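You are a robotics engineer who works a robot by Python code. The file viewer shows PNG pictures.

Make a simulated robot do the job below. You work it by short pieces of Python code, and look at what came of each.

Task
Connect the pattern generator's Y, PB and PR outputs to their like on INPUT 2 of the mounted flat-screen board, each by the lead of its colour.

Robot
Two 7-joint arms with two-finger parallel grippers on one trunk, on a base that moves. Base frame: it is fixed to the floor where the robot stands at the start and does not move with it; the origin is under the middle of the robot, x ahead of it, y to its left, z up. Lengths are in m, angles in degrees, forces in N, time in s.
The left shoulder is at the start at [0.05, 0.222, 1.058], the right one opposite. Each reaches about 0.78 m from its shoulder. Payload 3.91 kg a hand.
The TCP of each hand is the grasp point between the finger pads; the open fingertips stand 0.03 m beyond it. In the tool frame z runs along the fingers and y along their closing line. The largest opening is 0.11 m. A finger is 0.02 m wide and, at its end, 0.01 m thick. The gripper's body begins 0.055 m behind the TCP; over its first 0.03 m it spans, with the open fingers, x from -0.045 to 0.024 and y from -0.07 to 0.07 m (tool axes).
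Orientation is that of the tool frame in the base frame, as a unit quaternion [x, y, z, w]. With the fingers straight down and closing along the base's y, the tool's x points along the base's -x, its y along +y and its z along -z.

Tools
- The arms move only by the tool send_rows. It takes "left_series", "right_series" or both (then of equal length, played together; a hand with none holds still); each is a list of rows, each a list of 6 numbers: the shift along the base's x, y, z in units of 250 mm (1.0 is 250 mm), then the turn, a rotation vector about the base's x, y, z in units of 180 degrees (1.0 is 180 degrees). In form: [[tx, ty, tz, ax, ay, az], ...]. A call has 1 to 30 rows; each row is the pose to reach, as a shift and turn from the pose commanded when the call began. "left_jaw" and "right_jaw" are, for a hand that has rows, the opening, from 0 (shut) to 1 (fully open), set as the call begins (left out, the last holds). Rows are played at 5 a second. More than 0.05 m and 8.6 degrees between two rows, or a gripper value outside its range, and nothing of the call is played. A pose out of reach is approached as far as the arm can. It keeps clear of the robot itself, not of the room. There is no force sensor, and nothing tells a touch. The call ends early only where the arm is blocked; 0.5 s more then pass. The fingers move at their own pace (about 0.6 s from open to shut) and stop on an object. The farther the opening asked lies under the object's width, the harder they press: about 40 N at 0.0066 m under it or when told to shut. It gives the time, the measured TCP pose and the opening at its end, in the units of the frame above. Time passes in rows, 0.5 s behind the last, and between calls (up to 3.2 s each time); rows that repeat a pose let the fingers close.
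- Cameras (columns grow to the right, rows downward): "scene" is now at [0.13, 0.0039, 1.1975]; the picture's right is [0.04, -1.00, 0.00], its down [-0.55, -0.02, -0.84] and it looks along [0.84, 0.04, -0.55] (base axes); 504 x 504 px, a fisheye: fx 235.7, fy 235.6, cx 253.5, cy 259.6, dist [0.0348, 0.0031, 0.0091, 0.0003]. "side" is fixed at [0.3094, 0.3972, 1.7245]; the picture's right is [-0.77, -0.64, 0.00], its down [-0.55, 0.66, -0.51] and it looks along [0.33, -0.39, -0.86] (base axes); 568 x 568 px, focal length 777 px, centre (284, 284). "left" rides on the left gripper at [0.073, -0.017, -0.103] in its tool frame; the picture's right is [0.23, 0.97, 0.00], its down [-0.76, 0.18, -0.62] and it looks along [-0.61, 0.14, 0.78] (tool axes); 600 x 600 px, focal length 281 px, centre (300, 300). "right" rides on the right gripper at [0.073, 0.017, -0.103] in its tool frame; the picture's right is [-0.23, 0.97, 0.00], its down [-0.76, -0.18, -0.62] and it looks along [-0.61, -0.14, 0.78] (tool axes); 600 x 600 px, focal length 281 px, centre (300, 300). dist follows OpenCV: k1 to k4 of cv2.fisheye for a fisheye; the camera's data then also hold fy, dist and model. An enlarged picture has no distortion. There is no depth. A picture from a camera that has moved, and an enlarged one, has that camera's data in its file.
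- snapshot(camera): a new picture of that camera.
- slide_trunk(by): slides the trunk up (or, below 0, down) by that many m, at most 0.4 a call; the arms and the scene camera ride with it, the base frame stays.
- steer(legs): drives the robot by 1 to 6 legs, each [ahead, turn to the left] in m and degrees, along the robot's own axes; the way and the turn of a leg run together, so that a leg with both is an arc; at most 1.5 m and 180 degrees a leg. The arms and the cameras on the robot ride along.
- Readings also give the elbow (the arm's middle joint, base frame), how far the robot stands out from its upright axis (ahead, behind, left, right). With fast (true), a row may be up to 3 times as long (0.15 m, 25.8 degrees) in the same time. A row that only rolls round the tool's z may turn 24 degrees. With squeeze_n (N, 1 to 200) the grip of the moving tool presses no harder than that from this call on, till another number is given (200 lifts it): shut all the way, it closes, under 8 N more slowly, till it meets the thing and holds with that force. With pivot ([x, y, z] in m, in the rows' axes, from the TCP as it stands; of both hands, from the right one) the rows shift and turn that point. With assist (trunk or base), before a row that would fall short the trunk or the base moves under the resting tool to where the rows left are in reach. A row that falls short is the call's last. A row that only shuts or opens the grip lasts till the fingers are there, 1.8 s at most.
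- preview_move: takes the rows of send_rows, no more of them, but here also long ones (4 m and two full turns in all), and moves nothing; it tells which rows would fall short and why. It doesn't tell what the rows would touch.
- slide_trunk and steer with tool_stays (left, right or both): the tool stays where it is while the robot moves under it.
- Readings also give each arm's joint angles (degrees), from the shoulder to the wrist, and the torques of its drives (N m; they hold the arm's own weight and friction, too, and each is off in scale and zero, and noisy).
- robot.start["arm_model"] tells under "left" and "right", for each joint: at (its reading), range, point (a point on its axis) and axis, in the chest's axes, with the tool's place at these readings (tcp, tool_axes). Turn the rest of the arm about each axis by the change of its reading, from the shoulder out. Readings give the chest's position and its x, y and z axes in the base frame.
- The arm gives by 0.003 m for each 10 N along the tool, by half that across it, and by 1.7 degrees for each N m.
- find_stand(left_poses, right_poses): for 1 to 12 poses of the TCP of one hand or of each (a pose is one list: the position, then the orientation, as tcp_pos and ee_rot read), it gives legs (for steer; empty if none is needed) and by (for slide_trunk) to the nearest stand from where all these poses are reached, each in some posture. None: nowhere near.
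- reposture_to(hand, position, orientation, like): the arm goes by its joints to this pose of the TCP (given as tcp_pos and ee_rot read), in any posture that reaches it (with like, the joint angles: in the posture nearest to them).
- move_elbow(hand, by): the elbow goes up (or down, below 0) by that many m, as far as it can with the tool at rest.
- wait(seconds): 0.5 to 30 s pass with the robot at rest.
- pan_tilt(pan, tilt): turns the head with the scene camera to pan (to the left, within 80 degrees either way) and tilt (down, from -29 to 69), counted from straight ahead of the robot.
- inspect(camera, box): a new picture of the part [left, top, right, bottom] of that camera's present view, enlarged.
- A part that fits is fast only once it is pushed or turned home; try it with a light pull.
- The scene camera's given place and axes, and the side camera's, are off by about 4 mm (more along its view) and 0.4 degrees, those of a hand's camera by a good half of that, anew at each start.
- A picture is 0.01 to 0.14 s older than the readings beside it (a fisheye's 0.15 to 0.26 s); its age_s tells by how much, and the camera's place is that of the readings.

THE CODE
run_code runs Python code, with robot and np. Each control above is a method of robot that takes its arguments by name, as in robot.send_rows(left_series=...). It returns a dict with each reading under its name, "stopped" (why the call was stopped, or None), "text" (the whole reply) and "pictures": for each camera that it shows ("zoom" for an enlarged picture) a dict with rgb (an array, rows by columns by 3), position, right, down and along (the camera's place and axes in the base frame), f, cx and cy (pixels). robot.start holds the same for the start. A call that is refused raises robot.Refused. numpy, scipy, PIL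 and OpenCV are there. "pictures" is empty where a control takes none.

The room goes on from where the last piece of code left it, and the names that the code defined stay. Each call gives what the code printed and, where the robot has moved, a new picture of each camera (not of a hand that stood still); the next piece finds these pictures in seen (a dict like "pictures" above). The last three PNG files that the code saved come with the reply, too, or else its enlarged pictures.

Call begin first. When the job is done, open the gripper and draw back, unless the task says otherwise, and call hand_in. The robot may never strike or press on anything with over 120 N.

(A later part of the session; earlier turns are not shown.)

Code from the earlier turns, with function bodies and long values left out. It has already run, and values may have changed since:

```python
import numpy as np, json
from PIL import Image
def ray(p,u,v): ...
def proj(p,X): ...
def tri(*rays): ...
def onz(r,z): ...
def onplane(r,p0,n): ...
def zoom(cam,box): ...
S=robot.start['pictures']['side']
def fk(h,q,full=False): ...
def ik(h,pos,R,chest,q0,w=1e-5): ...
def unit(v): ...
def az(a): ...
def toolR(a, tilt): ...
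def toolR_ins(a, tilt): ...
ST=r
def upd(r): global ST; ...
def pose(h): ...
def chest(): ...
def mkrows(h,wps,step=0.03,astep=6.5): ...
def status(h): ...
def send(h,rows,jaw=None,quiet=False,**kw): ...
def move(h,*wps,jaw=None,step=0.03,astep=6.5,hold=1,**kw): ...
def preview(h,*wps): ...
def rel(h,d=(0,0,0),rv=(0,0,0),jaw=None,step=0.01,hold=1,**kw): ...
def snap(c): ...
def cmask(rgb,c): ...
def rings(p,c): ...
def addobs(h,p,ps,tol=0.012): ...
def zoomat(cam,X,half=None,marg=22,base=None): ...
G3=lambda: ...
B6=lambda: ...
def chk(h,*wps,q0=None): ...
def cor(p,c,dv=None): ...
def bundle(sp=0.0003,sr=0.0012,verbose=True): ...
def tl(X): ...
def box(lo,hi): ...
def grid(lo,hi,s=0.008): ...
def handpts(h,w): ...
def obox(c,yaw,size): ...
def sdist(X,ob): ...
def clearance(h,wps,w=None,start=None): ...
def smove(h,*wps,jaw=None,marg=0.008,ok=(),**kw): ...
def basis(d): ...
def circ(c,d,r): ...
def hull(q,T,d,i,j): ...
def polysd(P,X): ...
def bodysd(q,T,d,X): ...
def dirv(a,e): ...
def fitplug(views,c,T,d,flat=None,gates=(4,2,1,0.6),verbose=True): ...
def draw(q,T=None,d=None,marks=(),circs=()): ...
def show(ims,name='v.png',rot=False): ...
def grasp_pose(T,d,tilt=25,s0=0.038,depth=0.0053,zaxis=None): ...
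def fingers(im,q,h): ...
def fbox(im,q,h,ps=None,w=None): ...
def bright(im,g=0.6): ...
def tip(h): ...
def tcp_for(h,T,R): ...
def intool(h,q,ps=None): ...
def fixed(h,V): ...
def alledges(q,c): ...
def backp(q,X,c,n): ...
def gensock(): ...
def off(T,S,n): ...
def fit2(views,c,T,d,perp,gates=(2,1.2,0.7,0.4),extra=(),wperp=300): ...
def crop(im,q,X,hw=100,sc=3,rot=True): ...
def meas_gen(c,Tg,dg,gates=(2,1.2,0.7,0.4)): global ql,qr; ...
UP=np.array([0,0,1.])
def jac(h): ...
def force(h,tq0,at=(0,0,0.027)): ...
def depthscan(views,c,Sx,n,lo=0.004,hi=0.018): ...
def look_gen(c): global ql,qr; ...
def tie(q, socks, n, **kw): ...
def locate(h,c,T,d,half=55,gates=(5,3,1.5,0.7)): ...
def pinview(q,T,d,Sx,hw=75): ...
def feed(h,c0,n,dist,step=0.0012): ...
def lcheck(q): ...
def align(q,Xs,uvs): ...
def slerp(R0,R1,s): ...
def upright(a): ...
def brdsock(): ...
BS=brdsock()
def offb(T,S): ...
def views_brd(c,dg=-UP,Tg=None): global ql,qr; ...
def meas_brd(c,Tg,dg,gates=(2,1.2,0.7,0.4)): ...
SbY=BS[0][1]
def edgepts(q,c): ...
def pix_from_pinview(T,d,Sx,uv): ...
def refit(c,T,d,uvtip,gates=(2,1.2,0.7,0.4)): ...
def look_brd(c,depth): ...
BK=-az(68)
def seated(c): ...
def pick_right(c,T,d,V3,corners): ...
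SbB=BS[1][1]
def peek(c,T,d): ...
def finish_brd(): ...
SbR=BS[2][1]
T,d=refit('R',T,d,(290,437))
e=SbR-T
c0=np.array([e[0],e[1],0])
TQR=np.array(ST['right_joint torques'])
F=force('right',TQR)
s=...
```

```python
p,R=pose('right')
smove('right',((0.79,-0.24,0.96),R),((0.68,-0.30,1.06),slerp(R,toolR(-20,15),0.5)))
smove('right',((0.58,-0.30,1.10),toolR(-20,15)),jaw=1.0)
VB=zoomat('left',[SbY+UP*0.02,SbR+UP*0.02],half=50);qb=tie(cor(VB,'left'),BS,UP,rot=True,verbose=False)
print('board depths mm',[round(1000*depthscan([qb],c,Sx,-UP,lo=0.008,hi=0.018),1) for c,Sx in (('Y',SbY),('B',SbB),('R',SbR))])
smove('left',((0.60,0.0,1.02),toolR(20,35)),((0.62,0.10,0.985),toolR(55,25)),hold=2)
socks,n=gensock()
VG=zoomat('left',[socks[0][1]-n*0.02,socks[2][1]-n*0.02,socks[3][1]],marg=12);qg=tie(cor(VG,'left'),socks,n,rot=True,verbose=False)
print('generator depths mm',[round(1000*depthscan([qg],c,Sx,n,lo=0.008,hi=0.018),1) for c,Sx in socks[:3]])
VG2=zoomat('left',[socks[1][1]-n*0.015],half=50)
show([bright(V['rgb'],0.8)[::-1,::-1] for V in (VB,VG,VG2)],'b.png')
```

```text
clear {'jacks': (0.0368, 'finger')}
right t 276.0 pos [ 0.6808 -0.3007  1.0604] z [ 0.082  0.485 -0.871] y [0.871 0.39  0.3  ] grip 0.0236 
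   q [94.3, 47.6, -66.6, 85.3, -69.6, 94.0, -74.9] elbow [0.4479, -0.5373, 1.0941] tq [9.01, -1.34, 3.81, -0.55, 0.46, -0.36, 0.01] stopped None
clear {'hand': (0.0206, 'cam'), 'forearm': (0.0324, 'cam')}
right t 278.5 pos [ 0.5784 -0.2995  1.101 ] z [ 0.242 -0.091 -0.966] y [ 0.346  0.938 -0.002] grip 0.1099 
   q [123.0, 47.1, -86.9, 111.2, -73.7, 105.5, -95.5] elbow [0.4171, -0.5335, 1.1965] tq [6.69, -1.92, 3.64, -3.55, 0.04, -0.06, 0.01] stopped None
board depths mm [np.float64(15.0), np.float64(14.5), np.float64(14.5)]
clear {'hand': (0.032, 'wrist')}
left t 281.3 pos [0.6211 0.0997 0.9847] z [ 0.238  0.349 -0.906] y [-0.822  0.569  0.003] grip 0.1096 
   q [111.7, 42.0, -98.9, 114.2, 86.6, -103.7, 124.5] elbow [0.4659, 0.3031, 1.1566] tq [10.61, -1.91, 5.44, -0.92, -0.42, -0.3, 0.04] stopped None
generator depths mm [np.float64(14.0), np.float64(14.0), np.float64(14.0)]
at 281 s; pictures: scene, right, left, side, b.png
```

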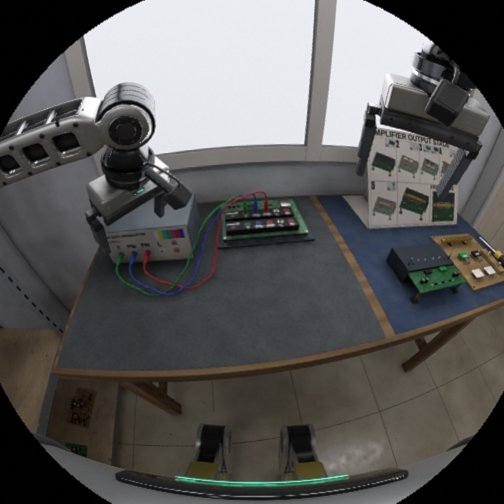

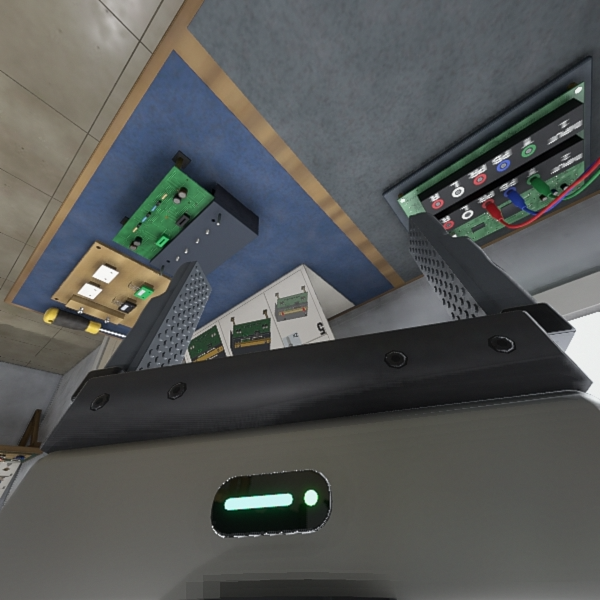

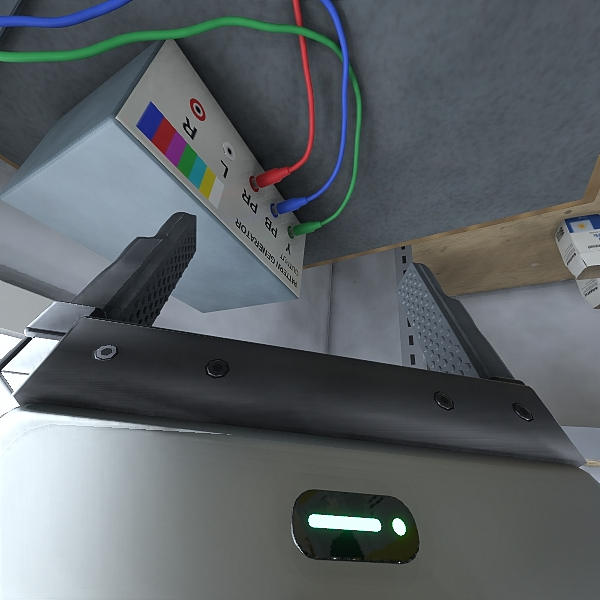

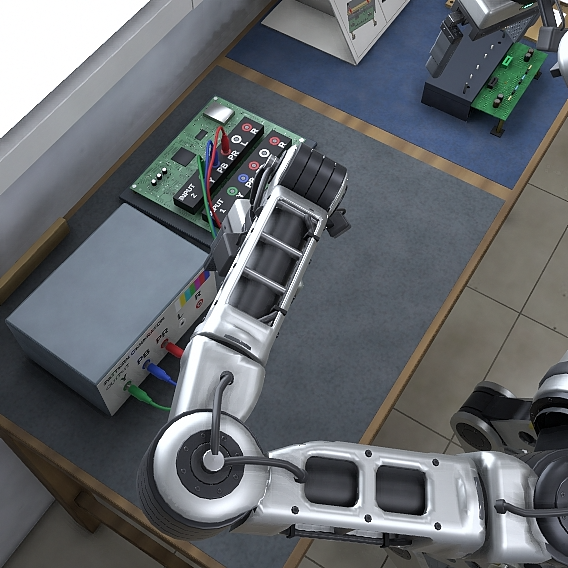

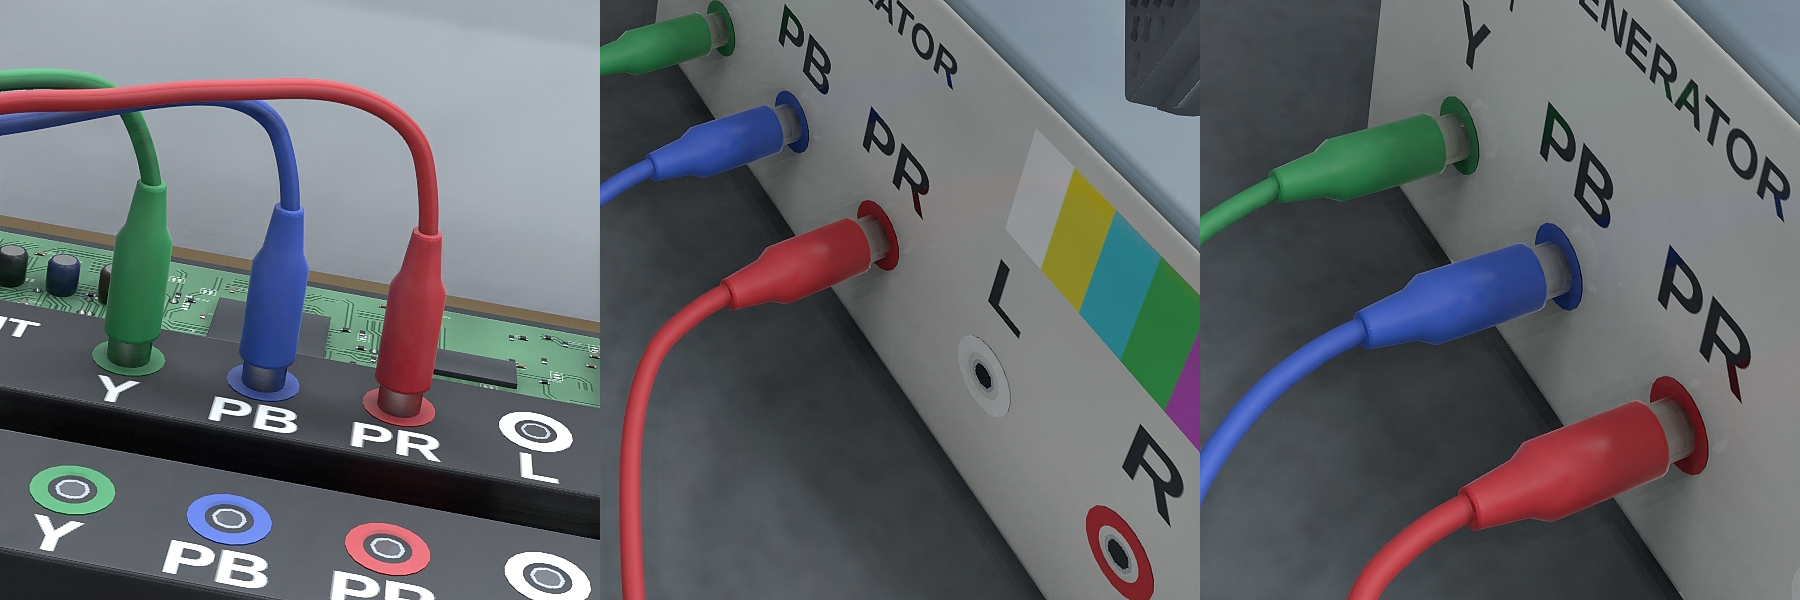

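```python
smove('left',((0.59,0.08,1.06),toolR(30,15)),((0.55,0.07,1.11),toolR(0,0)))
upd(robot.wait(seconds=2))
F1=snap('side');F2=zoomat('scene',[[0.70,0.26,0.85],[0.86,-0.24,0.85],[0.58,0.1,0.8]],marg=6)
show([S['rgb'],F1['rgb'],F2['rgb']],'b.png')
print(ST['left_grip_width'],ST['right_grip_width'])
```

```text
clear {}
left t 284.0 pos [0.5497 0.0707 1.1096] z [ 0.002 -0.004 -1.   ] y [-0.004  1.    -0.004] grip 0.1096 
   q [125.9, 45.6, -89.5, 106.8, 122.5, -106.5, 67.2] elbow [0.4275, 0.3158, 1.2043] tq [9.53, -2.41, 5.69, -2.28, 0.1, -0.12, 0.05] stopped None
0.1096 0.1099
at 286 s; pictures: scene, left, side, b.png
```

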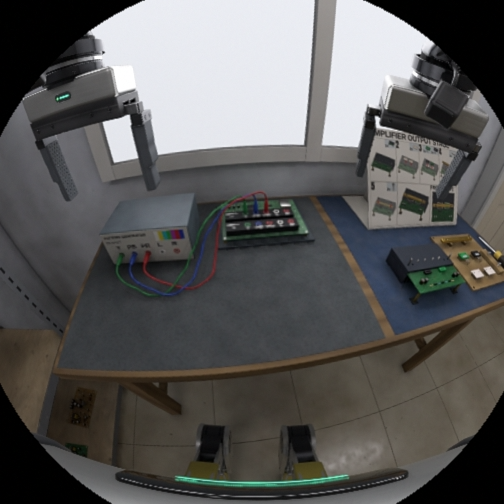

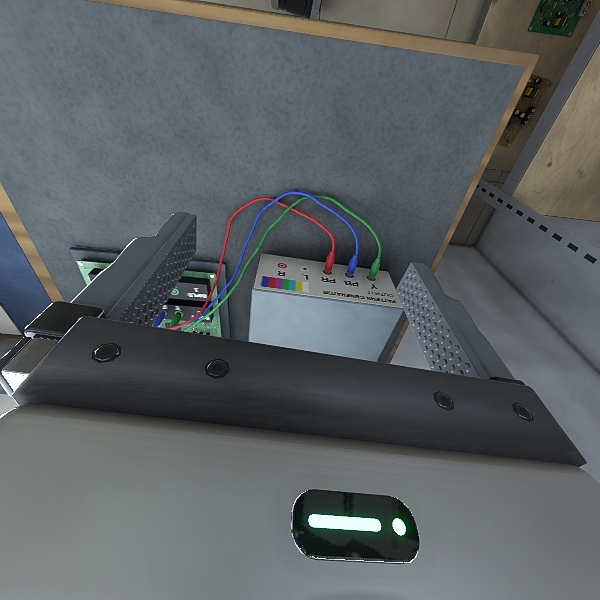

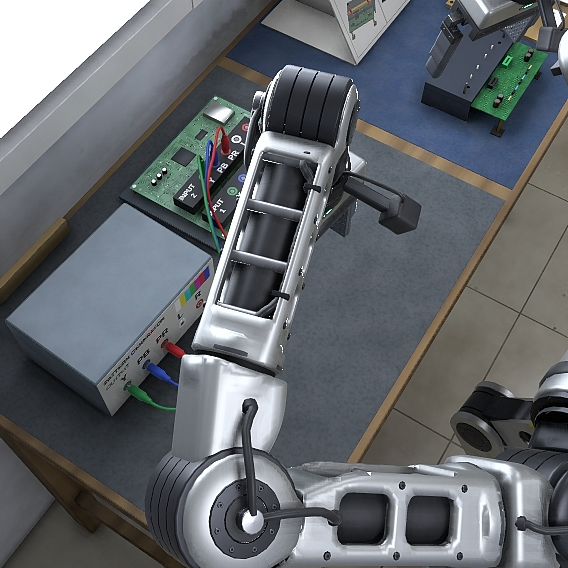

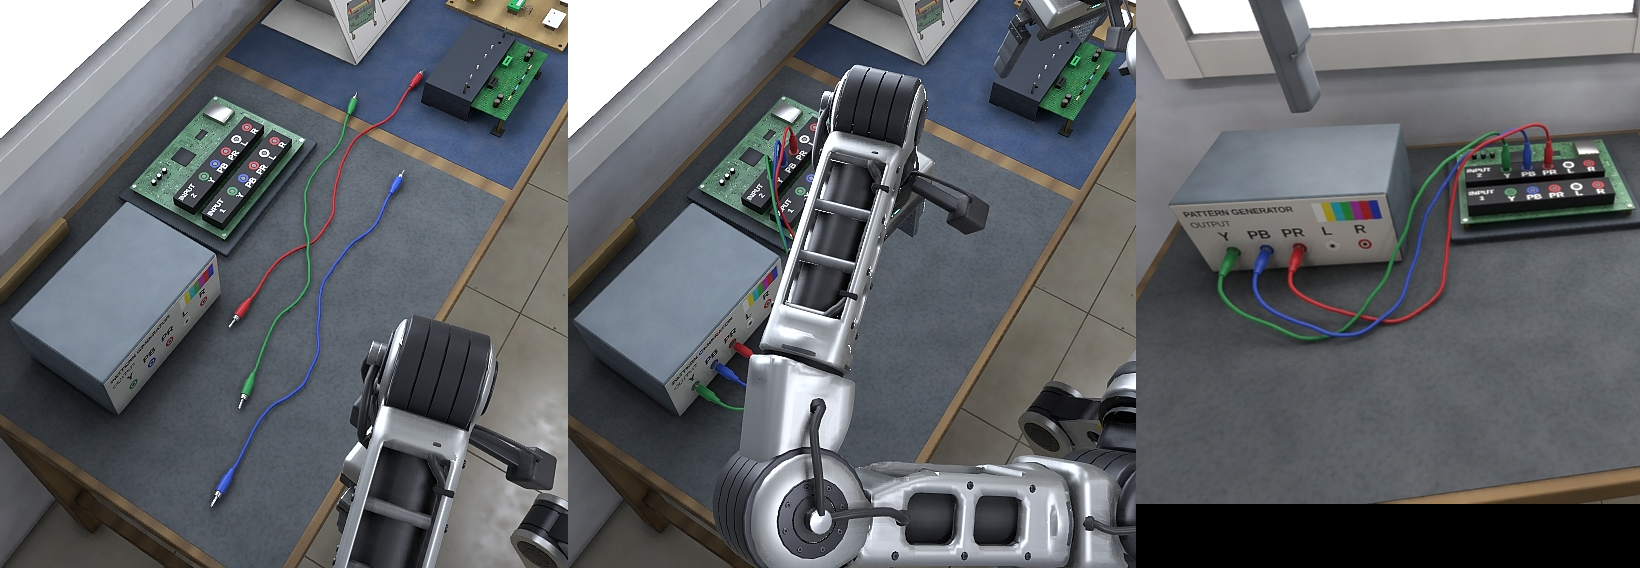

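Request:
hand_in()

```text
Handed in.
```

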